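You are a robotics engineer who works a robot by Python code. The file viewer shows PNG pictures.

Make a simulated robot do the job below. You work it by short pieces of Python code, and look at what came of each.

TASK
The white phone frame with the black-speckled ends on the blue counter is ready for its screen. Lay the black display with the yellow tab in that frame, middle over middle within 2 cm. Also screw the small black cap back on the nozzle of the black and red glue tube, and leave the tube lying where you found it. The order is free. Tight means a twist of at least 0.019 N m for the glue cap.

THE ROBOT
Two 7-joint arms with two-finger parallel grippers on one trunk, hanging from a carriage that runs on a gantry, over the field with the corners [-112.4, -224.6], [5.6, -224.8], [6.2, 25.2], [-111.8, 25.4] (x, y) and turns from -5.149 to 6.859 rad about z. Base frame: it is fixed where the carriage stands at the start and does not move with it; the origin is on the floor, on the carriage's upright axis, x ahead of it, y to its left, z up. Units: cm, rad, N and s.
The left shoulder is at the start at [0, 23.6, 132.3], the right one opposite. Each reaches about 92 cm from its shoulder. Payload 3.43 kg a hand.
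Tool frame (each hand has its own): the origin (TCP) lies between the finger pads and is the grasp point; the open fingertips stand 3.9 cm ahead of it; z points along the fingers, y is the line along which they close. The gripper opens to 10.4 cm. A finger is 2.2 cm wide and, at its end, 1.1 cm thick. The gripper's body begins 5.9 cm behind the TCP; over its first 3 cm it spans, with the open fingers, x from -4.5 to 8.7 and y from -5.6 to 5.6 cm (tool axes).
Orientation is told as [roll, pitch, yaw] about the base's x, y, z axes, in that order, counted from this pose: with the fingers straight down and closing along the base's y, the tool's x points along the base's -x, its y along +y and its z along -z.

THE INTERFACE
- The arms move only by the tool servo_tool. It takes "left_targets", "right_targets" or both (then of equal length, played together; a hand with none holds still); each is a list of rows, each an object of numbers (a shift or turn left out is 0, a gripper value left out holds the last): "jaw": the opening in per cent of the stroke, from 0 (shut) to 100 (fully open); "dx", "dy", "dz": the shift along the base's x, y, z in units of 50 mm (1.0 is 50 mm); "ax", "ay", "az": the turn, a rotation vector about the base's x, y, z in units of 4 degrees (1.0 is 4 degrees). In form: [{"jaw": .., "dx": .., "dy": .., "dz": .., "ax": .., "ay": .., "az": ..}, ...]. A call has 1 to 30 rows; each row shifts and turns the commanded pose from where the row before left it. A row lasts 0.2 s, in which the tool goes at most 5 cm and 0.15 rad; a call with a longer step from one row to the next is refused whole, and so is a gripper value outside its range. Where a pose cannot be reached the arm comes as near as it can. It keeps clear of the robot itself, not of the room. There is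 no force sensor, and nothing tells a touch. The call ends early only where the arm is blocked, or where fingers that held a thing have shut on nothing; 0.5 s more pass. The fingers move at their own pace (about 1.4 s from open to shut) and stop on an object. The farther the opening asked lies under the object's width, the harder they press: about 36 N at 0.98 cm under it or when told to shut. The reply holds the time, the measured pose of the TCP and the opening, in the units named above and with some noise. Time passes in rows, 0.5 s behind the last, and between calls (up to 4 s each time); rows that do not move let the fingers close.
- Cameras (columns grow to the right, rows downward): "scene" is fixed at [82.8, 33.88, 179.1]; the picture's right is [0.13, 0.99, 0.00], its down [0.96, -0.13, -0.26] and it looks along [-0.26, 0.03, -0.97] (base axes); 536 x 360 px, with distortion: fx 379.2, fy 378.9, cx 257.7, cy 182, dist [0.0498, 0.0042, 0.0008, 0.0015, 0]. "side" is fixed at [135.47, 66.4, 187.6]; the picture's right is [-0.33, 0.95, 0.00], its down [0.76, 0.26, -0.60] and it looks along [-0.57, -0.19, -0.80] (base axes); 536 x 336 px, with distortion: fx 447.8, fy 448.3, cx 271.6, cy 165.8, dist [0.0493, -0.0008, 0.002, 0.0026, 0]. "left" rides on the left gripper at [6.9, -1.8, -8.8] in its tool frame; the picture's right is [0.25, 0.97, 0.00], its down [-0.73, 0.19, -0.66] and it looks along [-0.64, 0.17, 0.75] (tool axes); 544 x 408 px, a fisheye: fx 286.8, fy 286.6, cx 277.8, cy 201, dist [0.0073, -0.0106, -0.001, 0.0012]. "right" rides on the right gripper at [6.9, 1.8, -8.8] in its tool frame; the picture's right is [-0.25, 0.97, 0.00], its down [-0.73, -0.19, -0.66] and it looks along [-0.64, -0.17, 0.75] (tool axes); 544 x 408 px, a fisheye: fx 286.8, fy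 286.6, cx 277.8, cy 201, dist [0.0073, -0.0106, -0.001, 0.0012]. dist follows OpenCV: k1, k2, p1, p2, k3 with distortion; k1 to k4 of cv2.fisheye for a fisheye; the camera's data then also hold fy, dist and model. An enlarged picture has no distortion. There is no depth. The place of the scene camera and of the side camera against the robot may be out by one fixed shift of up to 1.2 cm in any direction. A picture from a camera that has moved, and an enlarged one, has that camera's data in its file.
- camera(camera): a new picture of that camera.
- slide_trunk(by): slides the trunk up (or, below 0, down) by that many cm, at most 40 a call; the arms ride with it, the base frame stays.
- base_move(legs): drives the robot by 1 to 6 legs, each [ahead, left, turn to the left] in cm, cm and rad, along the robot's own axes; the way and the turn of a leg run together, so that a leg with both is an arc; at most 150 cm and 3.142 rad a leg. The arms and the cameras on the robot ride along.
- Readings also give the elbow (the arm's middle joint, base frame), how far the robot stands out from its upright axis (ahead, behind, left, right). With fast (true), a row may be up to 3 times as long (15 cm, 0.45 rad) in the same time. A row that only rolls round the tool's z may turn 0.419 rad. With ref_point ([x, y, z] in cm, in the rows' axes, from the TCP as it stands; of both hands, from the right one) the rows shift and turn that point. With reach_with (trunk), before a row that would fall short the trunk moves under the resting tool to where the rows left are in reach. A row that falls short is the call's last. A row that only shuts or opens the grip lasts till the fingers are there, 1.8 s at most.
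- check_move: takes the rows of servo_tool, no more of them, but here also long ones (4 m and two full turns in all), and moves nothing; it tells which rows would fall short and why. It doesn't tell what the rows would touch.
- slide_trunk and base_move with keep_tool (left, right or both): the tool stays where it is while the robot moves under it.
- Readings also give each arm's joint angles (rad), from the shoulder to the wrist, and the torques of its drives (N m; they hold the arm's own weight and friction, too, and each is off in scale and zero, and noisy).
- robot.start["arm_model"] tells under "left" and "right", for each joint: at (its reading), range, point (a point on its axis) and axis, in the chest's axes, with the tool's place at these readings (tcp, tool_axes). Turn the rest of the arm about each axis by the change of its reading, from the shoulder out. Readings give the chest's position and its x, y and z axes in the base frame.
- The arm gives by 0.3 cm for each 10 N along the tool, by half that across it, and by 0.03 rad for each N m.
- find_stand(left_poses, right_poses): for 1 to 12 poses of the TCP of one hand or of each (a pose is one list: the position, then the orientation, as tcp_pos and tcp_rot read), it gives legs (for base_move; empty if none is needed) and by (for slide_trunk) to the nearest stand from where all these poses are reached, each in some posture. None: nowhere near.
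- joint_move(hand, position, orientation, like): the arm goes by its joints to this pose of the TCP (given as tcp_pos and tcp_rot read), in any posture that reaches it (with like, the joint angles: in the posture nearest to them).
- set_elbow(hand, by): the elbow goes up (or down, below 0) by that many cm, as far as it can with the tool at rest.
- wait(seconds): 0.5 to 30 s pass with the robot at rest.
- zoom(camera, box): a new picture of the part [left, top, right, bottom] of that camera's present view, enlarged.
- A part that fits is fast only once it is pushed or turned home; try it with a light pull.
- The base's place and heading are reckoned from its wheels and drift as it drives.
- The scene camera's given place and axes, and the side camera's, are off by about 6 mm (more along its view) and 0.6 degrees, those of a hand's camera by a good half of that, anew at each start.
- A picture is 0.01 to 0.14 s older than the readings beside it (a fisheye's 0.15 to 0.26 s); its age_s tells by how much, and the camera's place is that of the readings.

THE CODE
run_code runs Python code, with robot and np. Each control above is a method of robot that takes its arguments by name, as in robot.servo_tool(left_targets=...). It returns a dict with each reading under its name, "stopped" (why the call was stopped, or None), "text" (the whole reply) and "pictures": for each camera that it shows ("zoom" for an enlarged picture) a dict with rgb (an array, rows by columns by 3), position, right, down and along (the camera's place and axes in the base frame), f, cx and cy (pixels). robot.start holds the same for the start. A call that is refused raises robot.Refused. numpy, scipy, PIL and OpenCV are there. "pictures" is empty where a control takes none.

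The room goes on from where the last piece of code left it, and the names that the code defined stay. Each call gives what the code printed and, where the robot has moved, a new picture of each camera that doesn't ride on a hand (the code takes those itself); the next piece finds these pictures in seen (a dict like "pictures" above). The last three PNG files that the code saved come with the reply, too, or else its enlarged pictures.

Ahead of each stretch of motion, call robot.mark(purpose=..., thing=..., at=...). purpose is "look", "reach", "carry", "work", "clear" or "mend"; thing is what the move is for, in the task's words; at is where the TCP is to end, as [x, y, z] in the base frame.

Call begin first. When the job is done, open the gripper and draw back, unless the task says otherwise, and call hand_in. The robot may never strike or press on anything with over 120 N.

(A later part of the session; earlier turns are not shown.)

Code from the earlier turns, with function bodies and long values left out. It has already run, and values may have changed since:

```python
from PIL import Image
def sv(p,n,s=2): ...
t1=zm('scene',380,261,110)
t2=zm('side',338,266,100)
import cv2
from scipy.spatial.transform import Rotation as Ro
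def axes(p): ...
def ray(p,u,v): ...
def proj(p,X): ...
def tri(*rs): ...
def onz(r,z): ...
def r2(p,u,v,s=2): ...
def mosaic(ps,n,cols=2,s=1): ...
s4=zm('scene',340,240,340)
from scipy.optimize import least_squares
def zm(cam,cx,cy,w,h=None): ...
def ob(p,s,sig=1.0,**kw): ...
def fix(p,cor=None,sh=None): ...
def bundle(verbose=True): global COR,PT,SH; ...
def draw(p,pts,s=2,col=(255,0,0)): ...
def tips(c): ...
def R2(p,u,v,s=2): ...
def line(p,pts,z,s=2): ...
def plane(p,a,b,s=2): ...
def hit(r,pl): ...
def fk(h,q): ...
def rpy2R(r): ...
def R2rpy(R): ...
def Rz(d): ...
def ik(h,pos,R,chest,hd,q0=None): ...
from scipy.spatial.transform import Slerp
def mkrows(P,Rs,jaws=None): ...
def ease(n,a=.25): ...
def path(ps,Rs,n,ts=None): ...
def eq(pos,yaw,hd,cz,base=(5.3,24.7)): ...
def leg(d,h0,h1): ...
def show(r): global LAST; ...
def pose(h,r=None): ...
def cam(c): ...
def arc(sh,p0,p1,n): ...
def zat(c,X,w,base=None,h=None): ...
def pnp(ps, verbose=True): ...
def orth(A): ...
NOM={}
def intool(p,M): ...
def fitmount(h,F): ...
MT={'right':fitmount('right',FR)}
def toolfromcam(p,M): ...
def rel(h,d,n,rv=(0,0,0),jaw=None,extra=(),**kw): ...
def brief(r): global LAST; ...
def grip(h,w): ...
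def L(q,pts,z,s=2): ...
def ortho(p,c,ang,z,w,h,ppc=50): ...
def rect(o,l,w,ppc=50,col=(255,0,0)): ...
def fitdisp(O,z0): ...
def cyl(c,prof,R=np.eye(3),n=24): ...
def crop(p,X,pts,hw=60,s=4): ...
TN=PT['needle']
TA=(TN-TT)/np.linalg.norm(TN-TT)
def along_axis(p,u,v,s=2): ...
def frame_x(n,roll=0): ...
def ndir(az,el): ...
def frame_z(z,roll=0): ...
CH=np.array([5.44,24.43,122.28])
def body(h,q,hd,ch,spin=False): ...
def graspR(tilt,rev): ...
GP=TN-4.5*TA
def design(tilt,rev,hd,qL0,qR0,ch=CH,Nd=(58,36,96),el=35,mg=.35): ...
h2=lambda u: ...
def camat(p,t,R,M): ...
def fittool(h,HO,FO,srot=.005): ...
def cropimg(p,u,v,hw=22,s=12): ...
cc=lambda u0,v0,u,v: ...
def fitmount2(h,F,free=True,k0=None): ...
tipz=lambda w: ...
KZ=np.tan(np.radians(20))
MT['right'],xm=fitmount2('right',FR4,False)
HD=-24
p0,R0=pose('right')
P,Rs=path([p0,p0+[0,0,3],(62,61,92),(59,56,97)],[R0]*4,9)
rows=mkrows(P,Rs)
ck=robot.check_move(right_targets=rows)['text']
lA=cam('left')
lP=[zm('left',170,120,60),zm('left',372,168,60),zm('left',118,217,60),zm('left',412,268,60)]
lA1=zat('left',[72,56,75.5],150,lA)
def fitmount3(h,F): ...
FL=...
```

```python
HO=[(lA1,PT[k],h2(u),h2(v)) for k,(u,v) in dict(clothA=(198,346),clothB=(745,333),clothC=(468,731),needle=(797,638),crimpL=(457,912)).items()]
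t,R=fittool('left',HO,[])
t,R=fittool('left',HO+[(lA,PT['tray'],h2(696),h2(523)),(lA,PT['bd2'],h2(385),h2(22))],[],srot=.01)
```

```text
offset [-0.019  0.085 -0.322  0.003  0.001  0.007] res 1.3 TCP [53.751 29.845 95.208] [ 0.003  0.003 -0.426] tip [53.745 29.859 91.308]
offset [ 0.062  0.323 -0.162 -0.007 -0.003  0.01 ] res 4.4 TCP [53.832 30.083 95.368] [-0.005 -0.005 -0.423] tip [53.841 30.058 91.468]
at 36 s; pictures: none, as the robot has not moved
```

```python
Rg=Rz(-.4)@graspR(10,1); OFF=np.array([-.25,.25,-.25]); pg=GP-Rg@[0,0,1.75]-OFF
p0,R0=pose('left'); n=26
P,_=path([p0,(67,45,94),(76,62,89.5),pg+[0,0,5]],[R0]*4,n)
Rs=Slerp([0,1],Ro.from_matrix([R0,Rg]))(np.clip(ease(n),0,1)).as_matrix()
rows=mkrows(P,Rs,[None]*12+[4.4]*15); ck=robot.check_move(left_targets=rows)['text']; print(ck,pg,rows[12])
if ck.startswith('every'):
    robot.mark(purpose='reach',thing='black and red glue tube',at=[float(v) for v in pg])
    r=robot.servo_tool(left_targets=rows); brief(r)
```

```text
every row is in reach [78.643 66.521 78.56 ] {'dx': 0.25290321727856624, 'dy': 0.425742899706907, 'dz': -0.0663085969371366, 'ax': 0.1747973223005305, 'ay': -0.0484904915788623, 'az': -2.0579658532268907, 'jaw': 42.30769230769231}
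t 42.0 stopped None chest [5.53, 24.59, 122.04]
left [78.61, 66.76, 83.57] [-0.005, 0.174, 3.036] w 4.41 q [0.771, 0.586, 0.74, 0.251, 2.697, 1.702, -0.969] tq [-0.24, 21.61, 17.55, 9.24, 0.19, -0.15, 0.14] el [39.36, 54.25, 108.24]
right [34.03, -30.61, 97.03] [0.0, 0.004, 1.478] w 1.0 q [0.284, -0.082, 1.45, 0.628, 2.033, 2.649, -0.159] tq [0.85, 14.38, 14.93, 12.3, -0.07, 0.09, -0.03] el [7.38, -6.88, 106.54]
at 42 s; pictures: scene, side
```

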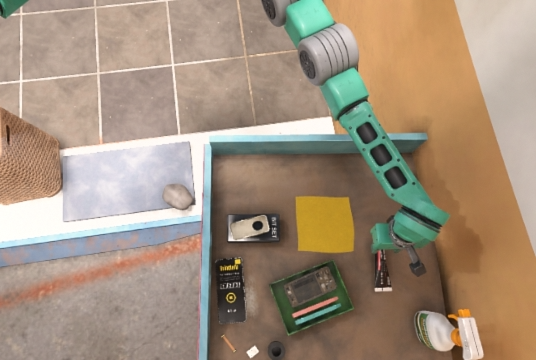

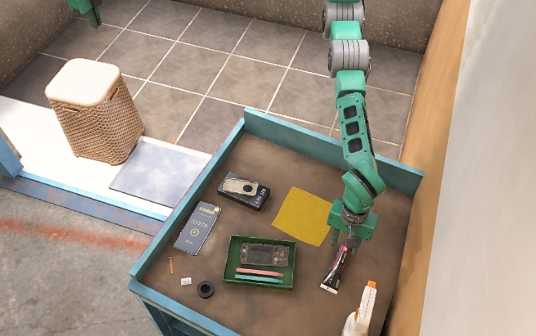

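```python
lB=cam('left'); lB1=zm('left',275,120,170); lB2=zat('left',PT['clothC'],60,lB); lB3=zat('left',PT['clothB'],60,lB)
sK=zat('side',GP+[0,0,3],70)
sv(lB1,'a.png'); mosaic([lB2,lB3,lB],'b.png'); sv(sK,'c.png')
```

```text
tile 544 544
at 42 s; pictures: a.png, b.png, c.png
```

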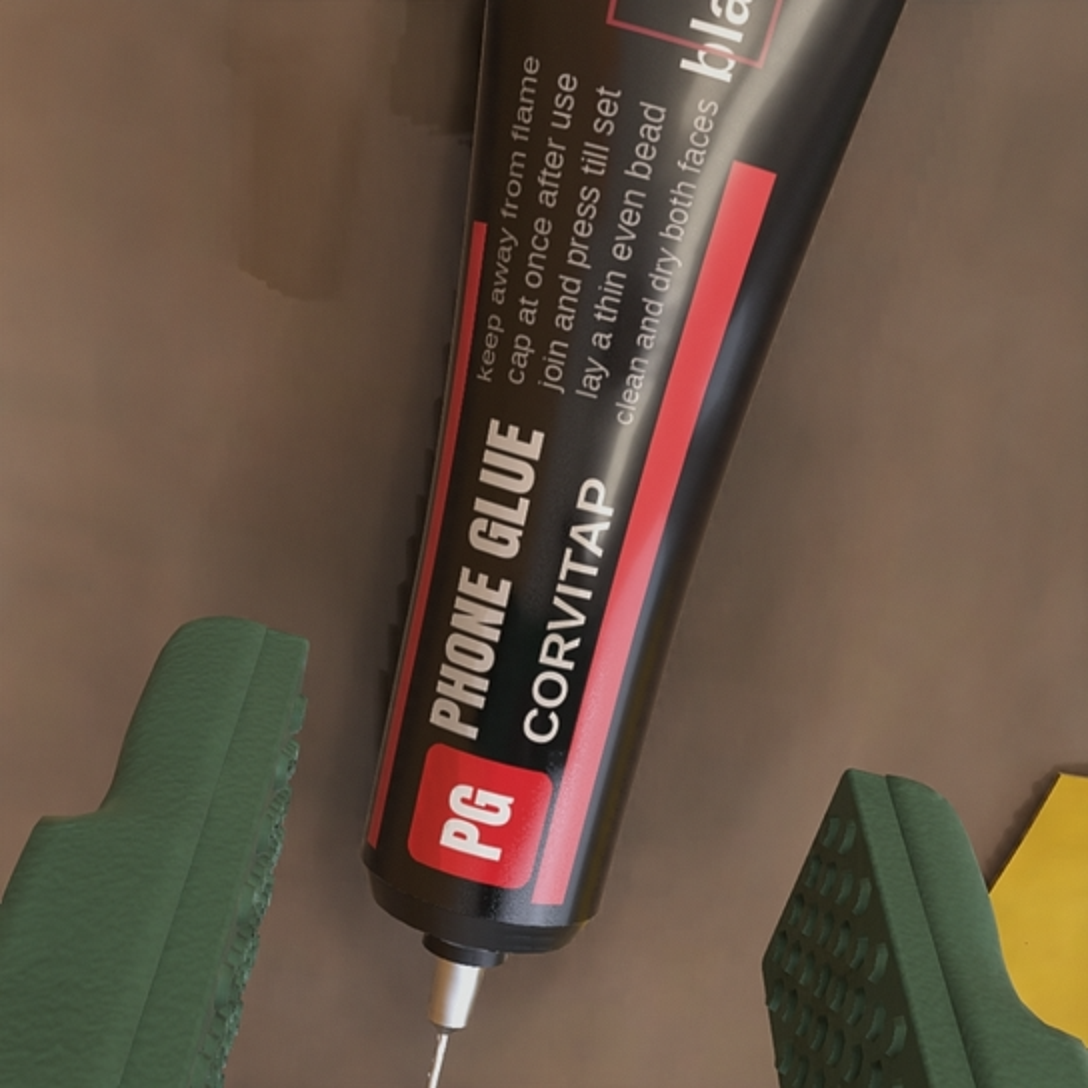

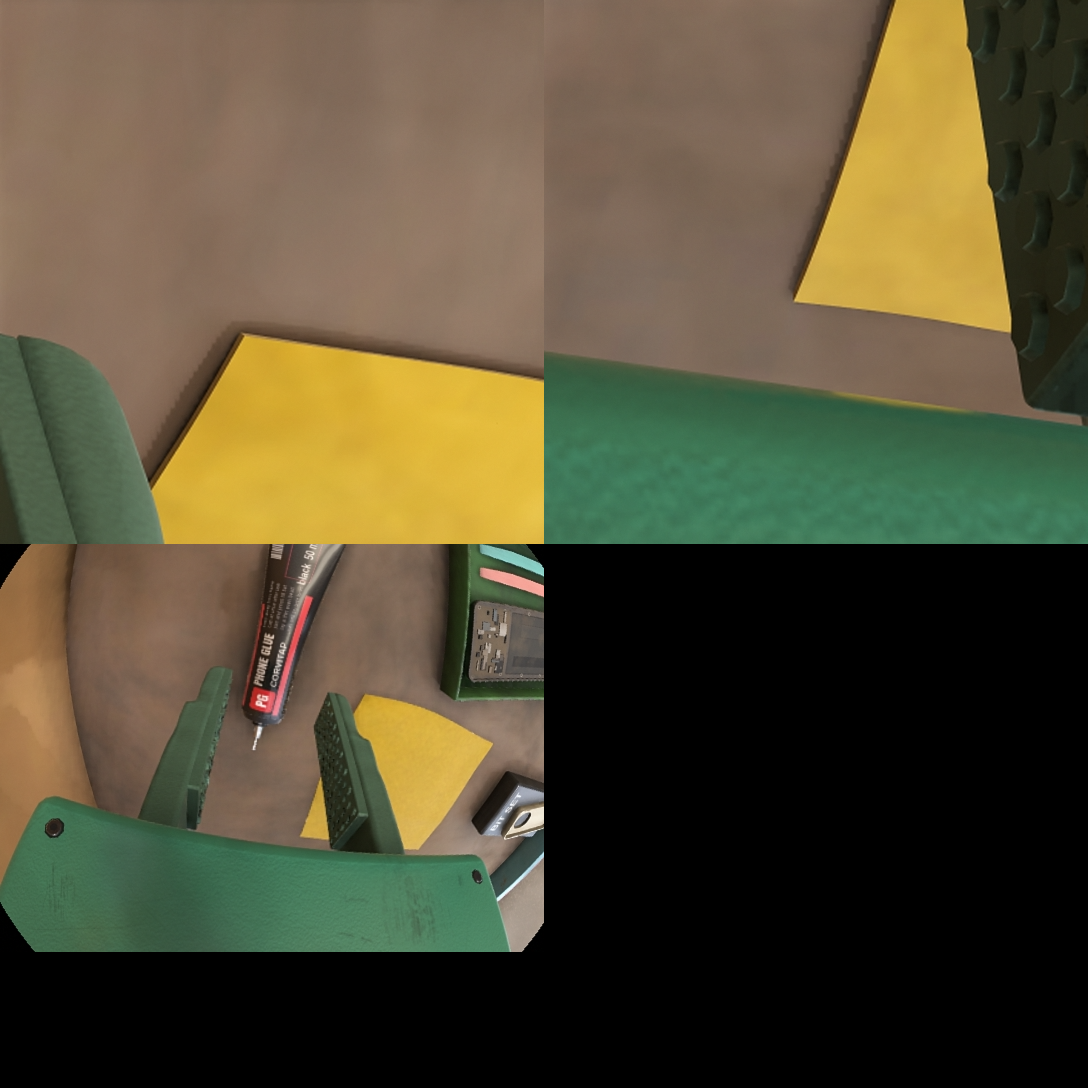

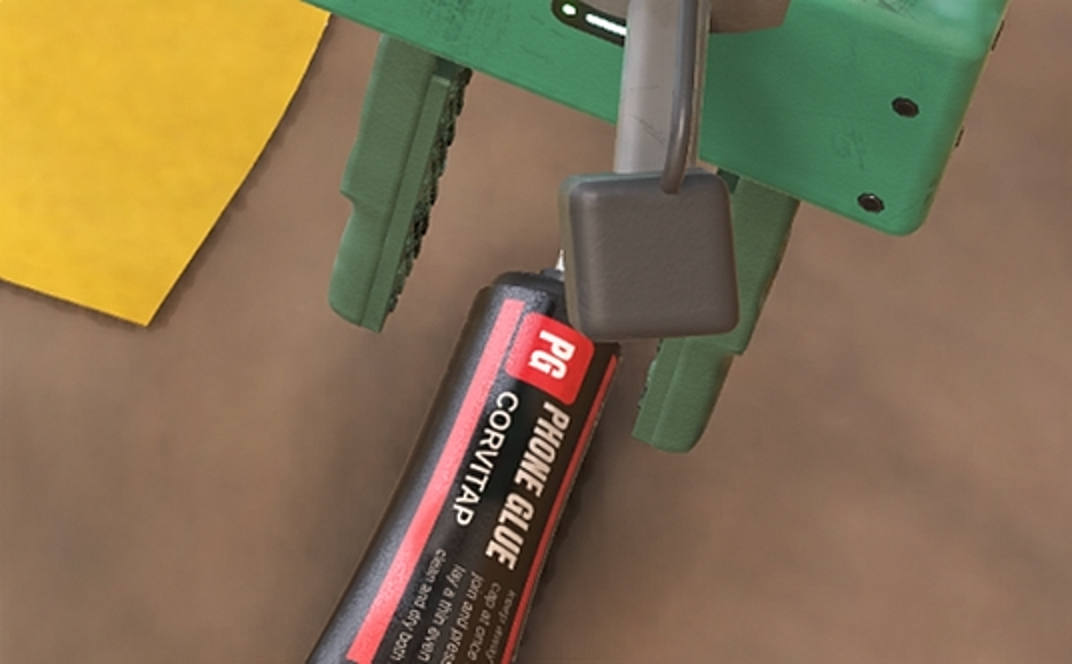

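```python
tLA,RLA=fittool.__globals__['t'],R
FL2=FL+[(lB1,h2(308),h2(641),1,-1,1,4.41),(lB1,h2(848),h2(768),1,1,1,4.41),(lB1,h2(762),h2(963),-1,1,1,4.41)]
MT['left']=fitmount3('left',FL2)
lB4=zm('left',257,190,50); sv(lB4,'a.png')
HO=[(lB2,PT['clothC'],245,335),(lB3,PT['clothB'],795-544,302),(lB,PT['clothD'],493,744-544),(lB,PT['needle'],254,749.5-544)]
FO=[(sK,[xm[6],sy*(2.205+xm[8]),tipz(4.41)-.03],h2(u),h2(v)) for sy,u,v in((1,380,333),(-1,632,435))]
tLB,RLB=fittool('left',HO,FO)
print('GP in tool',RLB.T@(GP-tLB),'axis in tool',RLB.T@TA,'move',GP-RLB@[0,0,1.75]-tLB)
qB=camat(lB1,tLB,RLB,MT['left'])
TM={}
for k,a,b,c in[('st_in',(734,160),(539,444),(488,372)),('st_out',(776,174),(523,444),(472,364)),('sn_in',(531,902),(527,173),(598,116)),('sn_out',(562,905),(514,175),(584,113)),('bx1',(607,23),(590,470),(530,423)),('bx2',(762,68),(538,474),(477,402))]:
    TM[k],e=tri(r2(qB,*a),R2(t1,*b),R2(t2,*c)); print(k,TM[k],e)
TR=frame_z(-TA)
TP=[(.04,0),(.2,.95),(.29,1.9),(.48,1.9),(.5,2.1),(1.24,2.44),(1.41,2.86)]
Image.fromarray(draw(qB,cyl(TN,TP,TR))['rgb']).save('b.png')
```

```text
[ 0.165  0.068 -0.111] [ 0.197  0.081 -0.108] maxres 1.1518740401060312
offset [ 0.257 -0.185 -0.368  0.003  0.001  0.   ] res 0.7 TCP [78.867 66.575 83.202] [-0.008  0.173  3.036] tip [79.536 66.535 79.36 ]
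GP in tool [-1.321 -0.094  6.486] axis in tool [-0.963  0.003 -0.268] move [-0.472  0.181 -4.891]
st_in [84.393 65.515 76.764] [0.02, 0.02, 0.03]
st_out [84.332 65.095 76.765] [0.02, 0.02, 0.03]
sn_in [77.297 66.409 77.897] [0.01, 0.01, 0.02]
sn_out [77.296 66.062 77.848] [0.02, 0.01, 0.03]
bx1 [85.252 66.816 76.532] [0.02, 0.02, 0.02]
bx2 [85.146 65.409 76.529] [0.04, 0.03, 0.02]
at 42 s; pictures: a.png, b.png
```

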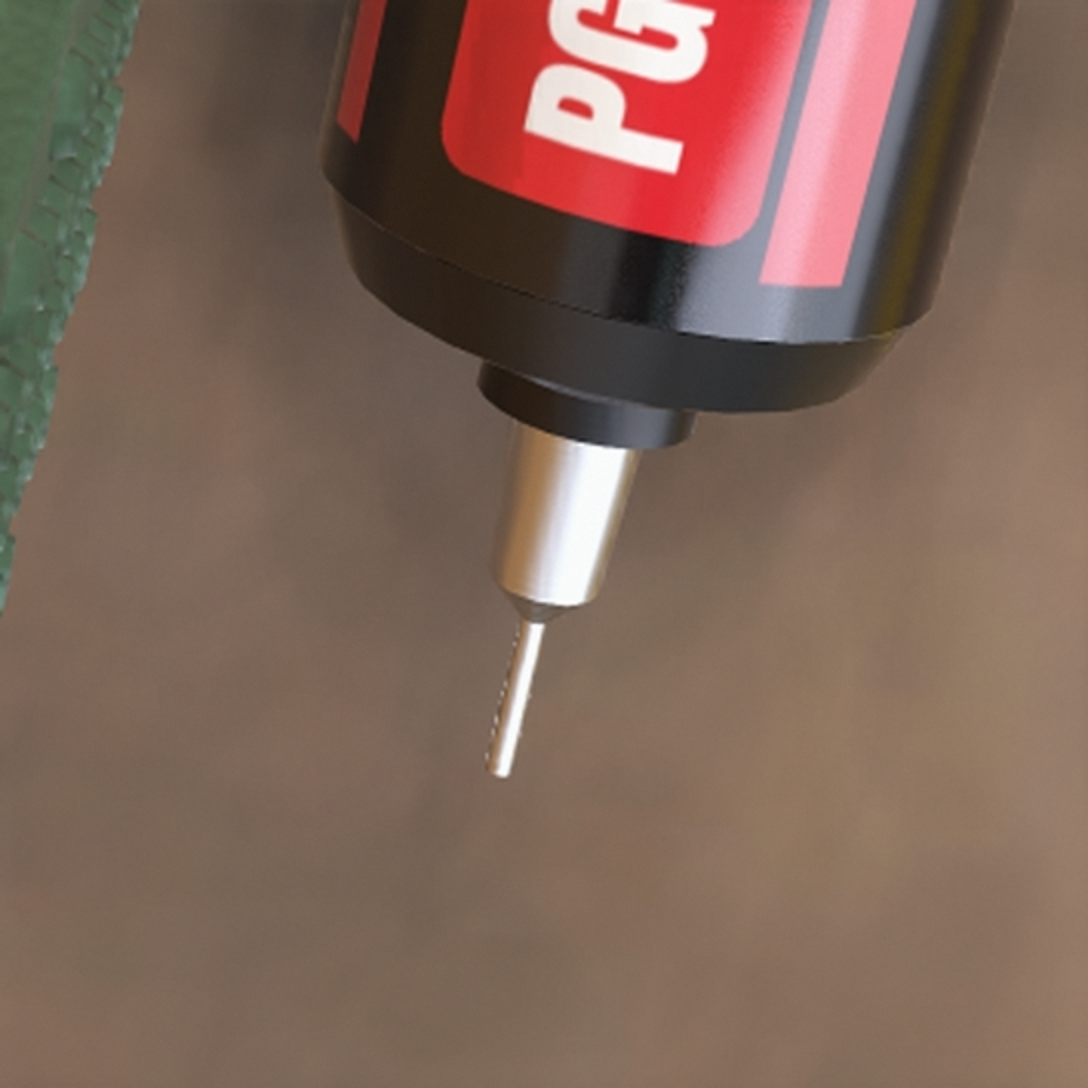

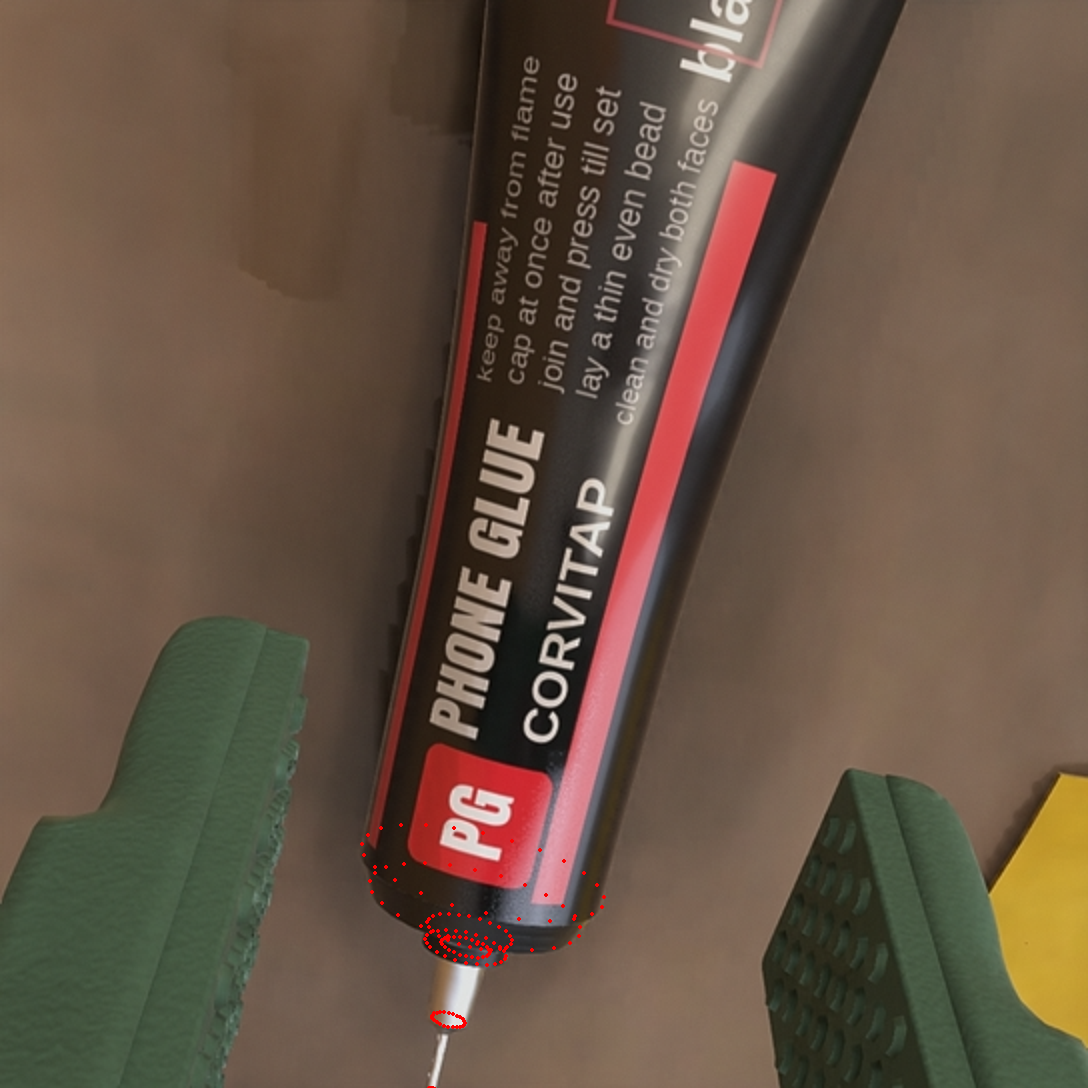

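```python
p0,R0=pose('left')
P,Rs=path([p0,p0+[-.4,.16,-2.4],p0+[-.47,.18,-4.9]],[R0]*3,6)
r=robot.servo_tool(left_targets=mkrows(P,Rs,[3.8]*7)); brief(r)
lC=zm('left',275,150,200)
r=grip('left',2.5)
pG,RG=pose('left')
lD=zm('left',275,150,200); sL=zat('side',GP+[2,0,1],70)
sv(lC,'a.png'); sv(lD,'b.png'); sv(sL,'c.png')
```

```text
t 43.4 stopped None chest [5.53, 24.59, 122.04]
left [78.28, 66.66, 78.74] [-0.004, 0.174, 3.036] w 3.81 q [0.773, 0.6, 0.628, 0.26, 2.747, 1.587, -0.929] tq [0.03, 21.79, 17.54, 9.47, 0.32, -0.2, 0.12] el [39.46, 54.45, 106.68]
right [34.03, -30.61, 97.03] [0.0, 0.004, 1.478] w 1.0 q [0.284, -0.082, 1.45, 0.628, 2.033, 2.649, -0.159] tq [0.74, 14.4, 14.97, 12.09, -0.12, 0.07, 0.01] el [7.38, -6.88, 106.54]
t 45.1 stopped None chest [5.53, 24.59, 122.04]
left [78.28, 66.66, 78.72] [-0.004, 0.174, 3.036] w 3.08 q [0.773, 0.6, 0.627, 0.26, 2.747, 1.587, -0.929] tq [-0.58, 22.14, 17.35, 9.35, 0.29, -0.19, 0.15] el [39.46, 54.45, 106.68]
right [34.03, -30.61, 97.03] [0.0, 0.004, 1.478] w 1.0 q [0.284, -0.082, 1.45, 0.628, 2.033, 2.649, -0.159] tq [1.0, 14.42, 15.3, 12.02, -0.07, 0.04, -0.08] el [7.38, -6.88, 106.54]
at 45 s; pictures: scene, side, a.png, b.png, c.png
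```

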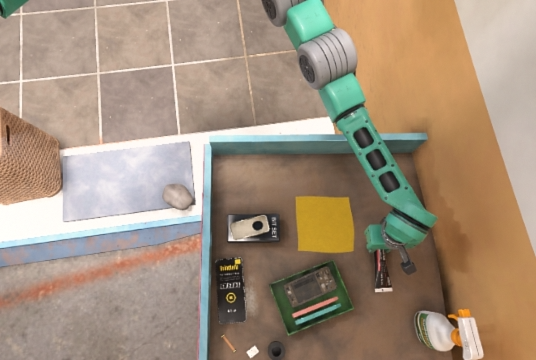

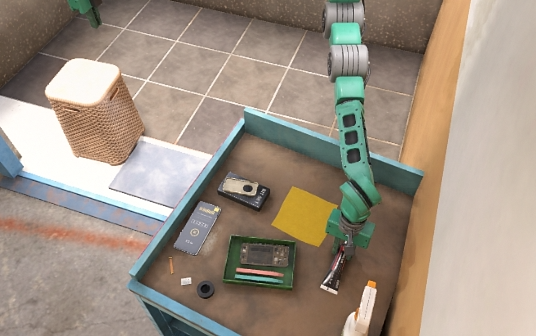

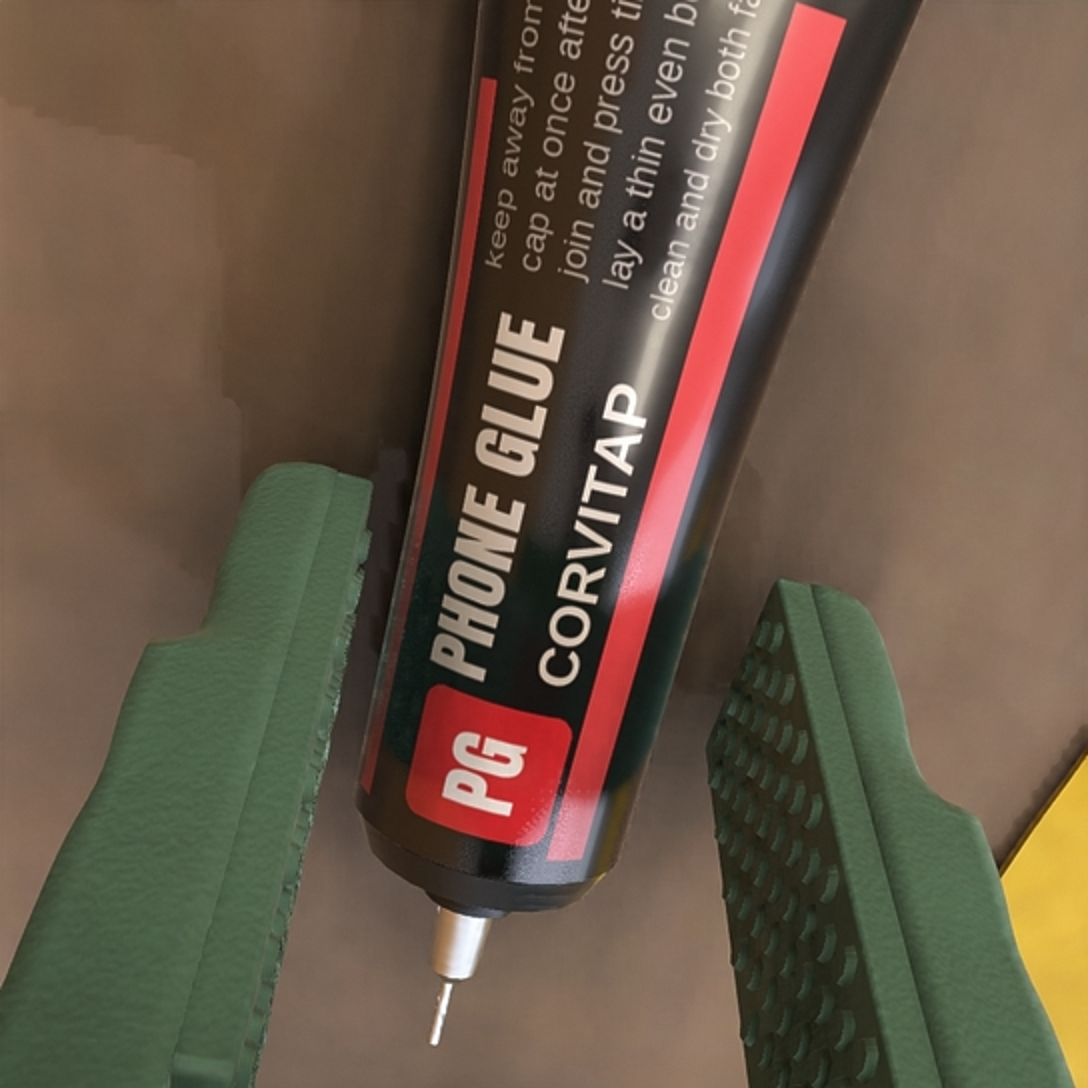

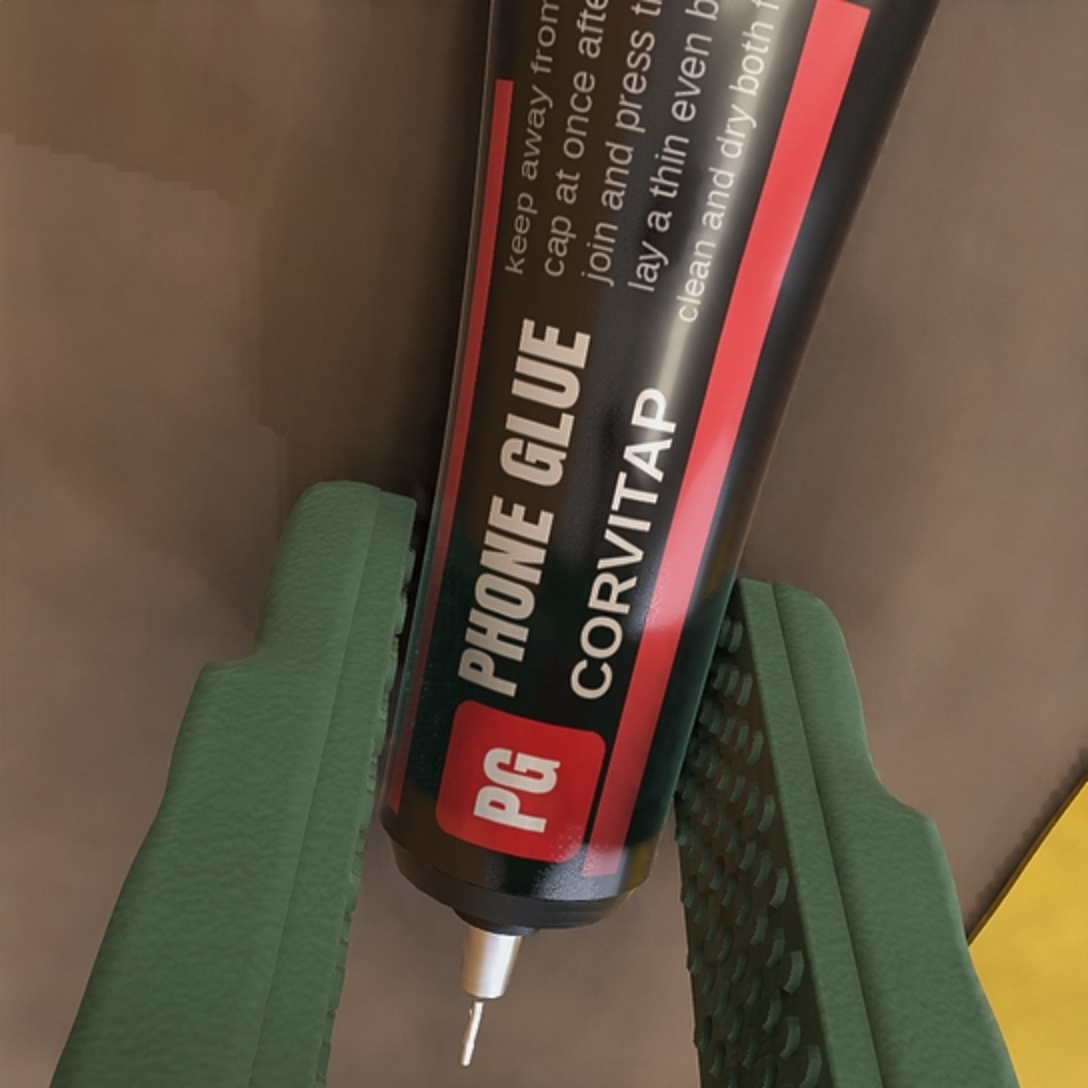

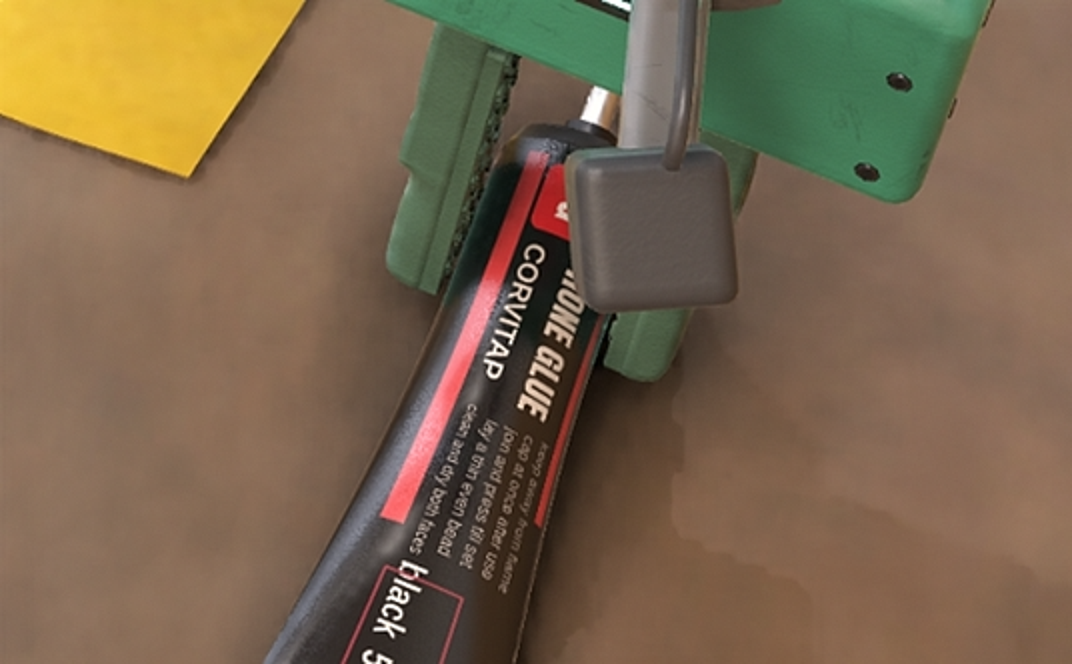

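```python
CH=np.array([5.5,24.5,122.1]); HD=-24.8
nt=RLB.T@TA; Nt=np.array([0,0,1.75])+2.5*nt
def leftpose(N,n,roll):
    A=frame_x(n,roll); z=np.array([0,0,1.]); z=z-(z@nt)*nt; z/=np.linalg.norm(z); B=np.c_[nt,np.cross(z,nt),z]
    RL=A@B.T; return np.array(N)-RL@Nt,RL
for N,az,el,roll in[((58,36,94),-100,28,-15),((58,36,94),-100,28,15),((58,36,94),-105,32,15),((59,37,94),-105,35,18),((58,36,94),-110,30,20)]:
    n=ndir(az,el); pL,RL=leftpose(N,n,roll)
    qL,eL,ptL=ik('left',pL,RL,CH,HD,q0=[.3,-.3,1.1,1.3,2.5,2.4,.6])
    qR,eR,ptR=ik('right',np.array(N)+2.4*n,frame_z(-n),CH,HD,q0=[-.6,.4,.6,.8,1.4,-1.6,0])
    _,_,SL,rL=body('left',qL,HD,CH); _,_,SR,rR=body('right',qR,HD,CH,True)
    print(N,az,el,roll,'L',qL,eL,ptL[3].round(),'R',qR,eR,'gap',(np.linalg.norm(SL[:,None]-SR[None],axis=2)-rL[:,None]-rR[None]).min().round(1))
lD=zm('left',275,150,200); lD2=zm('left',265,225,60); sv(lD2,'a.png')
```

```text
(58, 36, 94) -100 28 -15 L [ 0.346 -0.23   1.658  0.398  2.053  2.862  0.165] 2.0 [ 28.  45. 108.] R [-0.637  0.352  0.993  0.278  1.473 -1.502  2.24 ] 0.0 gap 6.1
(58, 36, 94) -100 28 15 L [ 0.376 -0.511  1.143  1.523  2.426  2.467  0.699] 0.0 [20. 46. 97.] R [-0.637  0.352  0.993  0.278  1.473 -1.502  2.24 ] 0.0 gap 6.1
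(58, 36, 94) -105 32 15 L [ 0.422 -0.488  1.149  1.473  2.508  2.495  0.599] 0.0 [21. 46. 97.] R [-0.663  0.266  1.058  0.358  1.336 -1.452  2.361] 0.0 gap 6.1
(59, 37, 94) -105 35 18 L [ 0.476 -0.461  1.093  1.496  2.626  2.426  0.65 ] 0.0 [21. 46. 97.] R [-0.685  0.367  1.009  0.297  1.278 -1.448  2.385] 0.0 gap 6.1
(58, 36, 94) -110 30 20 L [ 0.421 -0.508  1.102  1.553  2.573  2.395  0.609] 0.0 [20. 46. 97.] R [-0.672  0.16   1.095  0.447  1.294 -1.355  2.394] 0.0 gap 6.1
at 45 s; pictures: a.png
```

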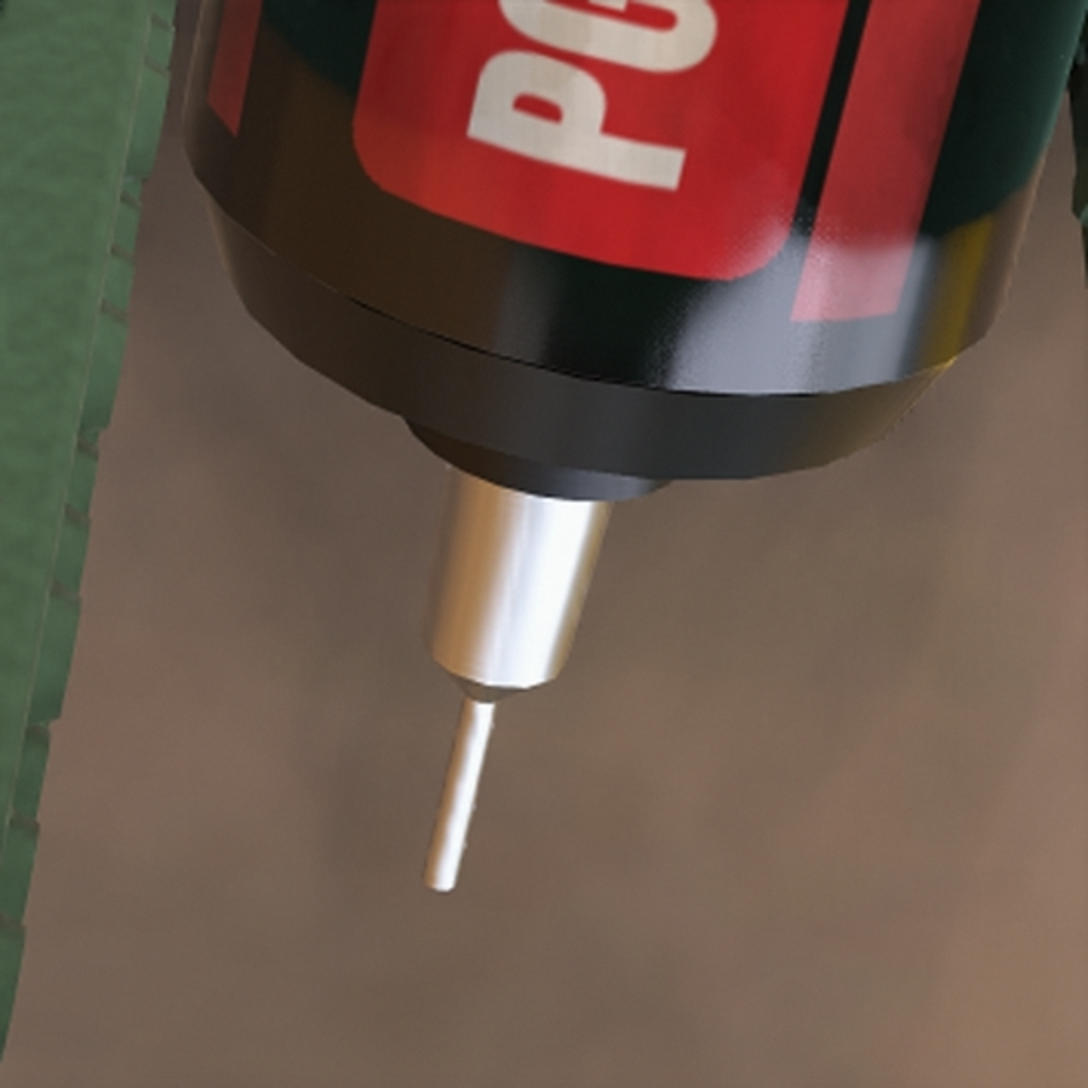

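```python
N0=np.array([58,36,94.]); n0=ndir(-105,32); pA,RA=leftpose(N0,n0,15)
p0,R0=pose('left')
mid=lambda s:Slerp([0,1],Ro.from_matrix([R0,RA]))(s).as_matrix()
P,Rs=path([p0,p0+[-.3,0,4],(74,60,89.5),(65,48,94),pA],[R0,R0,mid(.22),mid(.65),RA],20,ts=[0,1.6,4.4,8.8,12.4])
rows=mkrows(P,Rs); ck=robot.check_move(left_targets=rows)['text']; print(ck,P[4]-p0)
def shift(a,b,box):
    f=lambda p:(p['rgb'][box[1]:box[3],box[0]:box[2],0]).astype(np.float32)
    return np.array(cv2.phaseCorrelate(f(a),f(b),cv2.createHanningWindow((box[2]-box[0],box[3]-box[1]),cv2.CV_32F))[0])
if ck.startswith('every'):
    robot.mark(purpose='carry',thing='black and red glue tube',at=[float(v) for v in pA])
    r=robot.servo_tool(left_targets=rows[:4]); brief(r)
    lE=zm('left',275,150,200); s1=shift(lD,lE,(240,0,440,170)); s2=shift(lD,lE,(200,330,330,460)); print(s1,s2)
    if not r['stopped'] and max(np.abs(s1).max(),np.abs(s2).max())<5:
        r=robot.servo_tool(left_targets=rows[4:]); brief(r)
    sv(lE,'a.png')
```

```text
every row is in reach [-0.217  0.     3.315]
t 46.2 stopped None chest [5.53, 24.59, 122.04]
left [77.93, 66.75, 81.95] [-0.004, 0.172, 3.036] w 3.08 q [0.775, 0.548, 0.733, 0.281, 2.704, 1.684, -0.965] tq [-0.62, 22.41, 17.64, 9.2, 0.21, -0.11, 0.08] el [38.71, 54.35, 107.29]
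right [34.03, -30.61, 97.03] [0.0, 0.004, 1.478] w 1.0 q [0.284, -0.082, 1.45, 0.628, 2.033, 2.649, -0.159] tq [0.81, 14.46, 15.3, 11.88, -0.07, 0.07, -0.05] el [7.38, -6.88, 106.54]
[-0.03   0.034] [0.459 0.551]
t 49.9 stopped None chest [5.53, 24.59, 122.04]
left [58.16, 38.7, 94.28] [0.238, -0.293, -1.767] w 3.08 q [0.422, -0.611, 1.34, 1.353, 2.581, 2.389, 0.653] tq [0.06, 8.31, 15.44, 9.11, 0.62, 0.01, 0.1] el [19.84, 45.8, 99.22]
right [34.02, -30.61, 97.03] [0.0, 0.004, 1.478] w 1.0 q [0.284, -0.082, 1.45, 0.628, 2.033, 2.649, -0.159] tq [0.73, 14.27, 14.74, 11.98, -0.1, 0.08, -0.02] el [7.38, -6.88, 106.54]
at 50 s; pictures: scene, side, a.png
```

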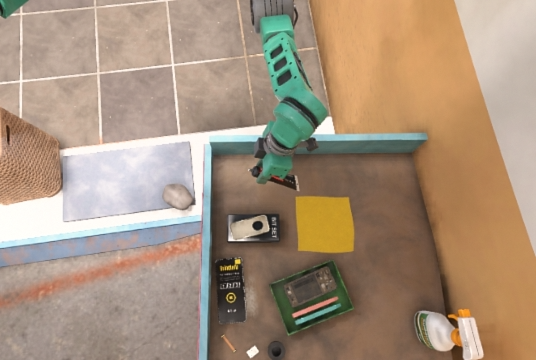

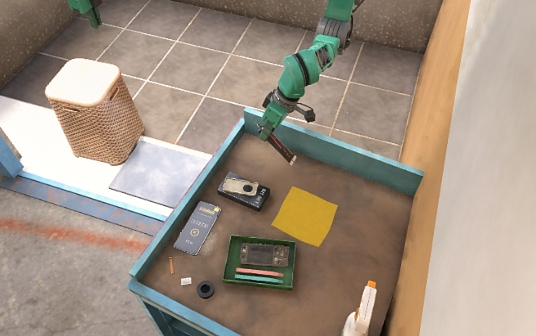

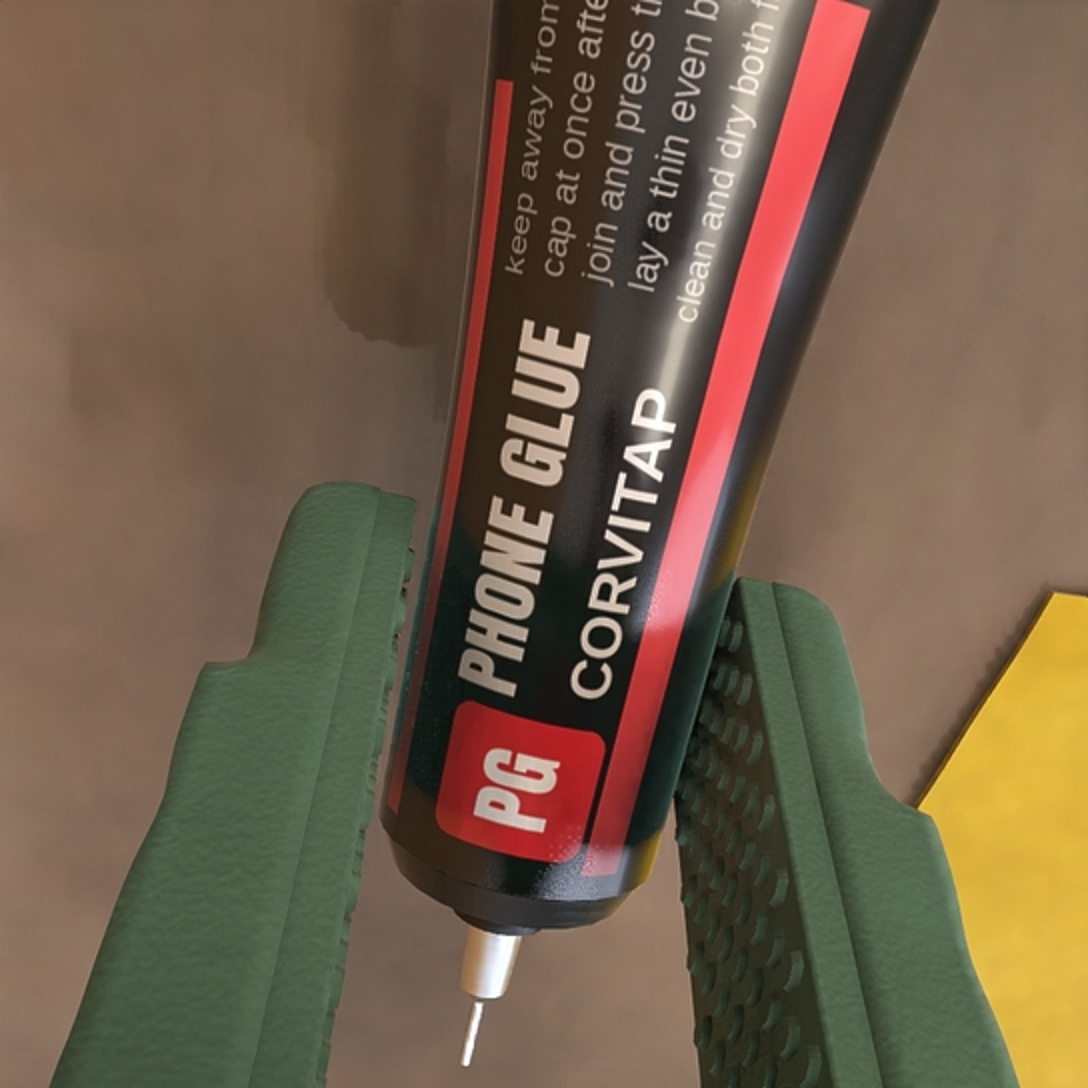

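```python
lF=zm('left',275,150,200); print(shift(lD,lF,(240,0,440,170)),shift(lD,lF,(200,330,330,460)))
m1=zat('scene',N0-5.5*n0,85); m2=zat('side',N0-5.5*n0,88)
sv(m1,'a.png'); sv(m2,'b.png'); sv(zm('right',270,160,100),'c.png')
```

```text
[ 0.111 -0.175] [0.558 0.319]
at 50 s; pictures: a.png, b.png, c.png
```

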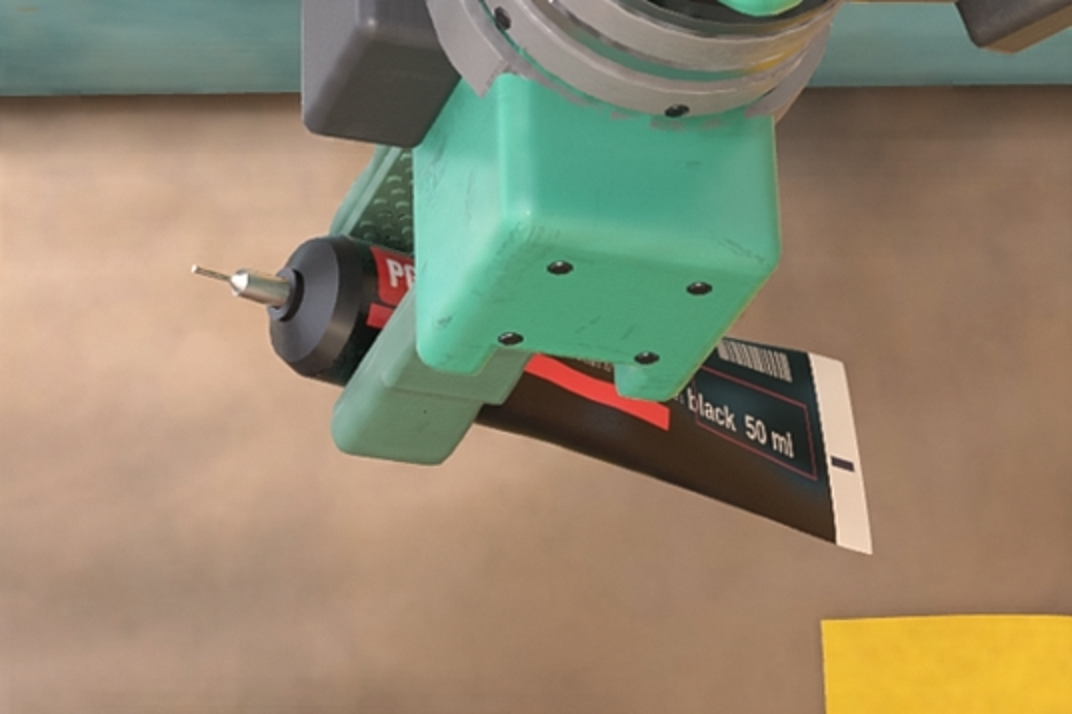

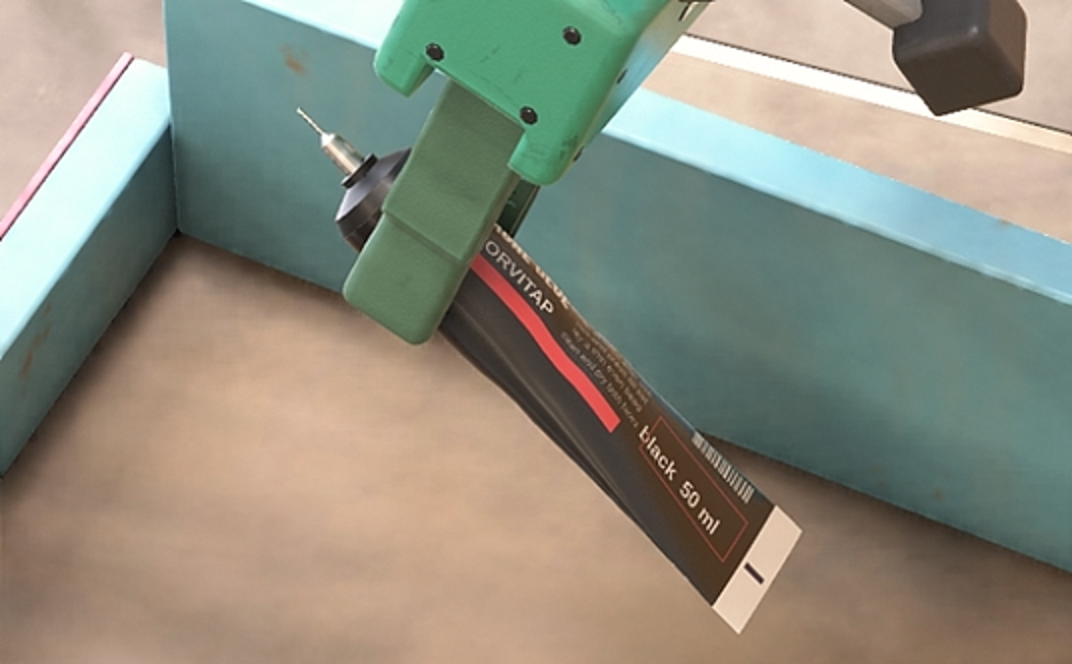

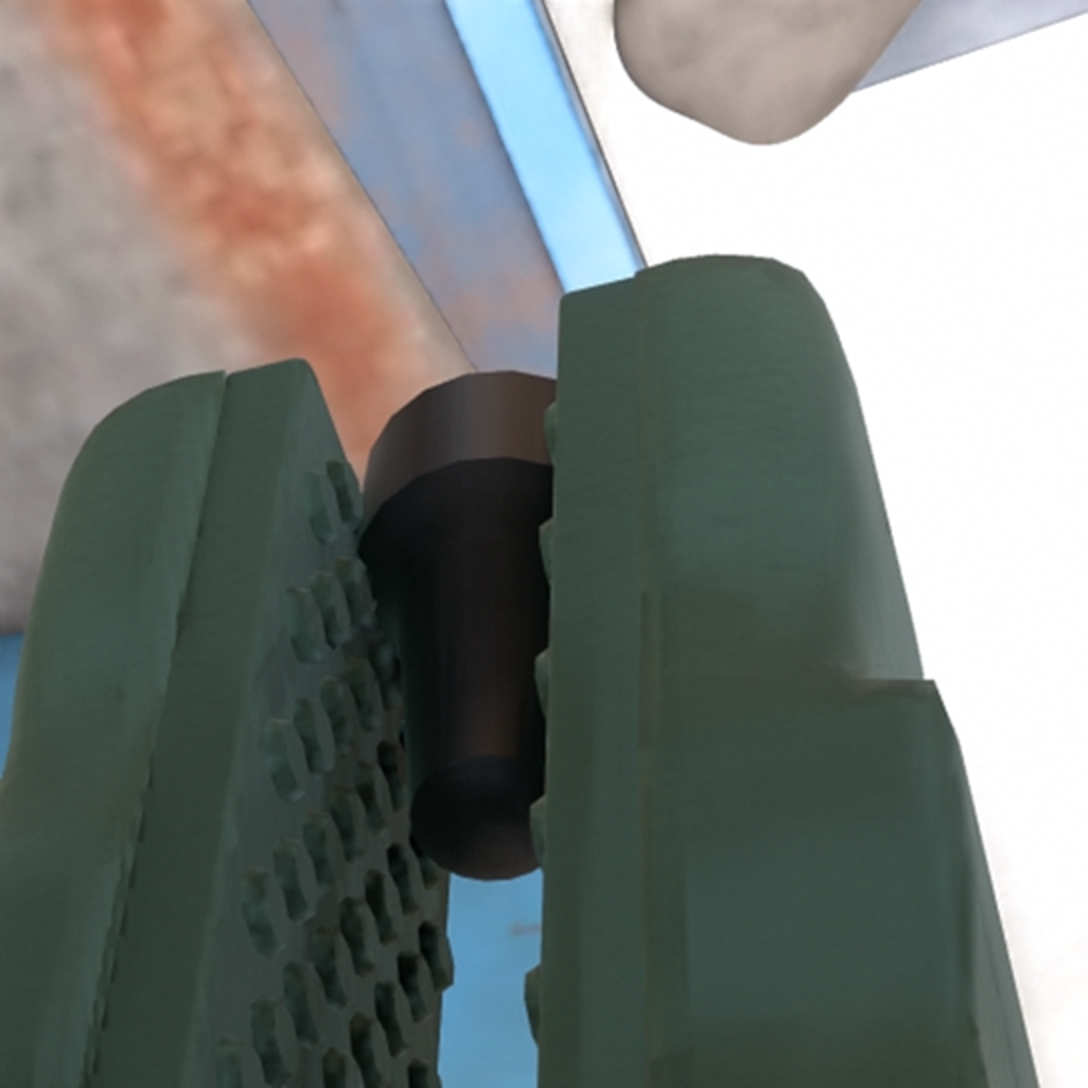

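```python
ND,e=tri(R2(m1,194,267),R2(m2,298,110)); cl,e2_=tri(R2(m1,873,554),R2(m2,739,633)); cr,e3_=tri(R2(m1,843,362),R2(m2,802,532))
NA=ND-(cl+cr)/2; print(ND,e,e2_,e3_,np.linalg.norm(NA)); NA/=np.linalg.norm(NA); print(NA,n0,'planned needle',N0+2*n0)
nR=Rz(-.2)@NA
tgt=ND-np.array([.1,0,-.3])+nR*(2.45+4.0)
qn=np.array(LAST['right_joint angles'])
for roll in(0,30,60,70,80,90):
    q,e,pts=ik('right',tgt,frame_z(-nR,roll),CH,HD,q0=[-.7,.2,.7,.8,1.4,-1.5,-2.7]); print(roll,q,e,pts[3])
Rt=frame_z(-nR,68); qT,e,_=ik('right',tgt,Rt,CH,HD,q0=[-.7,.2,.7,.8,1.4,-1.5,-2.7]); print(qT,e,Rt)
_,_,SL,rL=body('left',LAST['left_joint angles'],HD,CH)
a=pose('right')[0]
for s in np.linspace(0,1,11):
    t_,R_,SR,rR=body('right',qn+(qT-qn)*s,HD,CH)
    dl=np.linalg.norm(np.cross(t_-a,tgt-a))/np.linalg.norm(tgt-a)
    print(round(s,1),t_,R_[:,2],'off line',dl.round(1),'gap',(np.linalg.norm(SL[:,None]-SR[None],axis=2)-rL[:,None]-rR[None]).min().round(1),'to needle',np.linalg.norm(t_+2.45*R_[:,2]-ND).round(1),'low',(SR[:,2]-rR).min().round(1))
```

```text
[57.652 34.153 94.808] [0.02, 0.02] [0.02, 0.02] [0.02, 0.02] 15.678921830926969
[-0.204 -0.817  0.539] [-0.219 -0.819  0.53 ] planned needle [57.561 34.362 95.06 ]
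0 [-0.605  0.736 -0.228  1.711  1.575 -2.207 -3.002] 9.83 [17.277  6.862 97.816]
30 [-0.581  0.703 -0.226  1.552  1.469 -1.843 -3.002] 0.42 [16.587  6.215 97.129]
60 [-0.579  0.246  0.812  0.836  1.43  -1.723 -2.65 ] 0.0 [ 15.251   5.987 101.741]
70 [-0.579  0.237  0.837  0.813  1.428 -1.717 -2.483] 0.0 [ 15.198   5.979 101.984]
80 [-0.579  0.229  0.864  0.787  1.427 -1.712 -2.317] 0.0 [ 15.144   5.971 102.243]
90 [-0.579  0.221  0.891  0.761  1.425 -1.706 -2.151] 0.0 [ 15.088   5.963 102.518]
[-0.579  0.239  0.832  0.817  1.429 -1.719 -2.516] 0.0 [[ 0.948  0.24   0.207]
 [-0.032 -0.576  0.816]
 [ 0.316 -0.781 -0.539]]
0.0 [ 34.132 -30.596  97.072] [-0.    -0.004 -1.   ] off line 0.1 gap 30.7 to needle 68.9 low 99.5
0.1 [ 35.963 -36.152  98.061] [-0.068 -0.406 -0.911] off line 3.9 gap 31.0 to needle 74.6 low 99.4
0.2 [ 40.748 -39.896 102.257] [ 0.014 -0.738 -0.674] off line 11.0 gap 31.2 to needle 77.9 low 98.9
0.3 [ 47.969 -39.87  108.332] [ 0.224 -0.91  -0.35 ] off line 19.9 gap 31.3 to needle 77.8 low 98.4
0.4 [ 56.26  -34.974 114.542] [ 0.498 -0.867 -0.02 ] off line 28.3 gap 31.4 to needle 73.9 low 97.9
0.5 [ 63.805 -25.308 119.142] [ 0.755 -0.613  0.234] off line 33.9 gap 31.4 to needle 66.3 low 97.4
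0.6 [ 68.868 -12.204 120.803] [ 0.913 -0.209  0.35 ] off line 34.9 gap 31.3 to needle 55.7 low 97.0
0.7 [ 70.327   2.098 118.927] [0.922 0.243 0.301] off line 30.7 gap 31.1 to needle 42.8 low 96.6
0.8 [ 68.01   15.024 113.787] [0.775 0.625 0.099] off line 22.1 gap 23.1 to needle 28.8 low 96.2
0.9 [ 62.766  24.367 106.466] [ 0.511  0.834 -0.207] off line 11.1 gap 16.6 to needle 15.0 low 95.8
1.0 [56.215 28.887 98.583] [ 0.207  0.816 -0.539] off line 0.0 gap 10.5 to needle 4.2 low 95.4
at 50 s; pictures: none, as the robot has not moved
```

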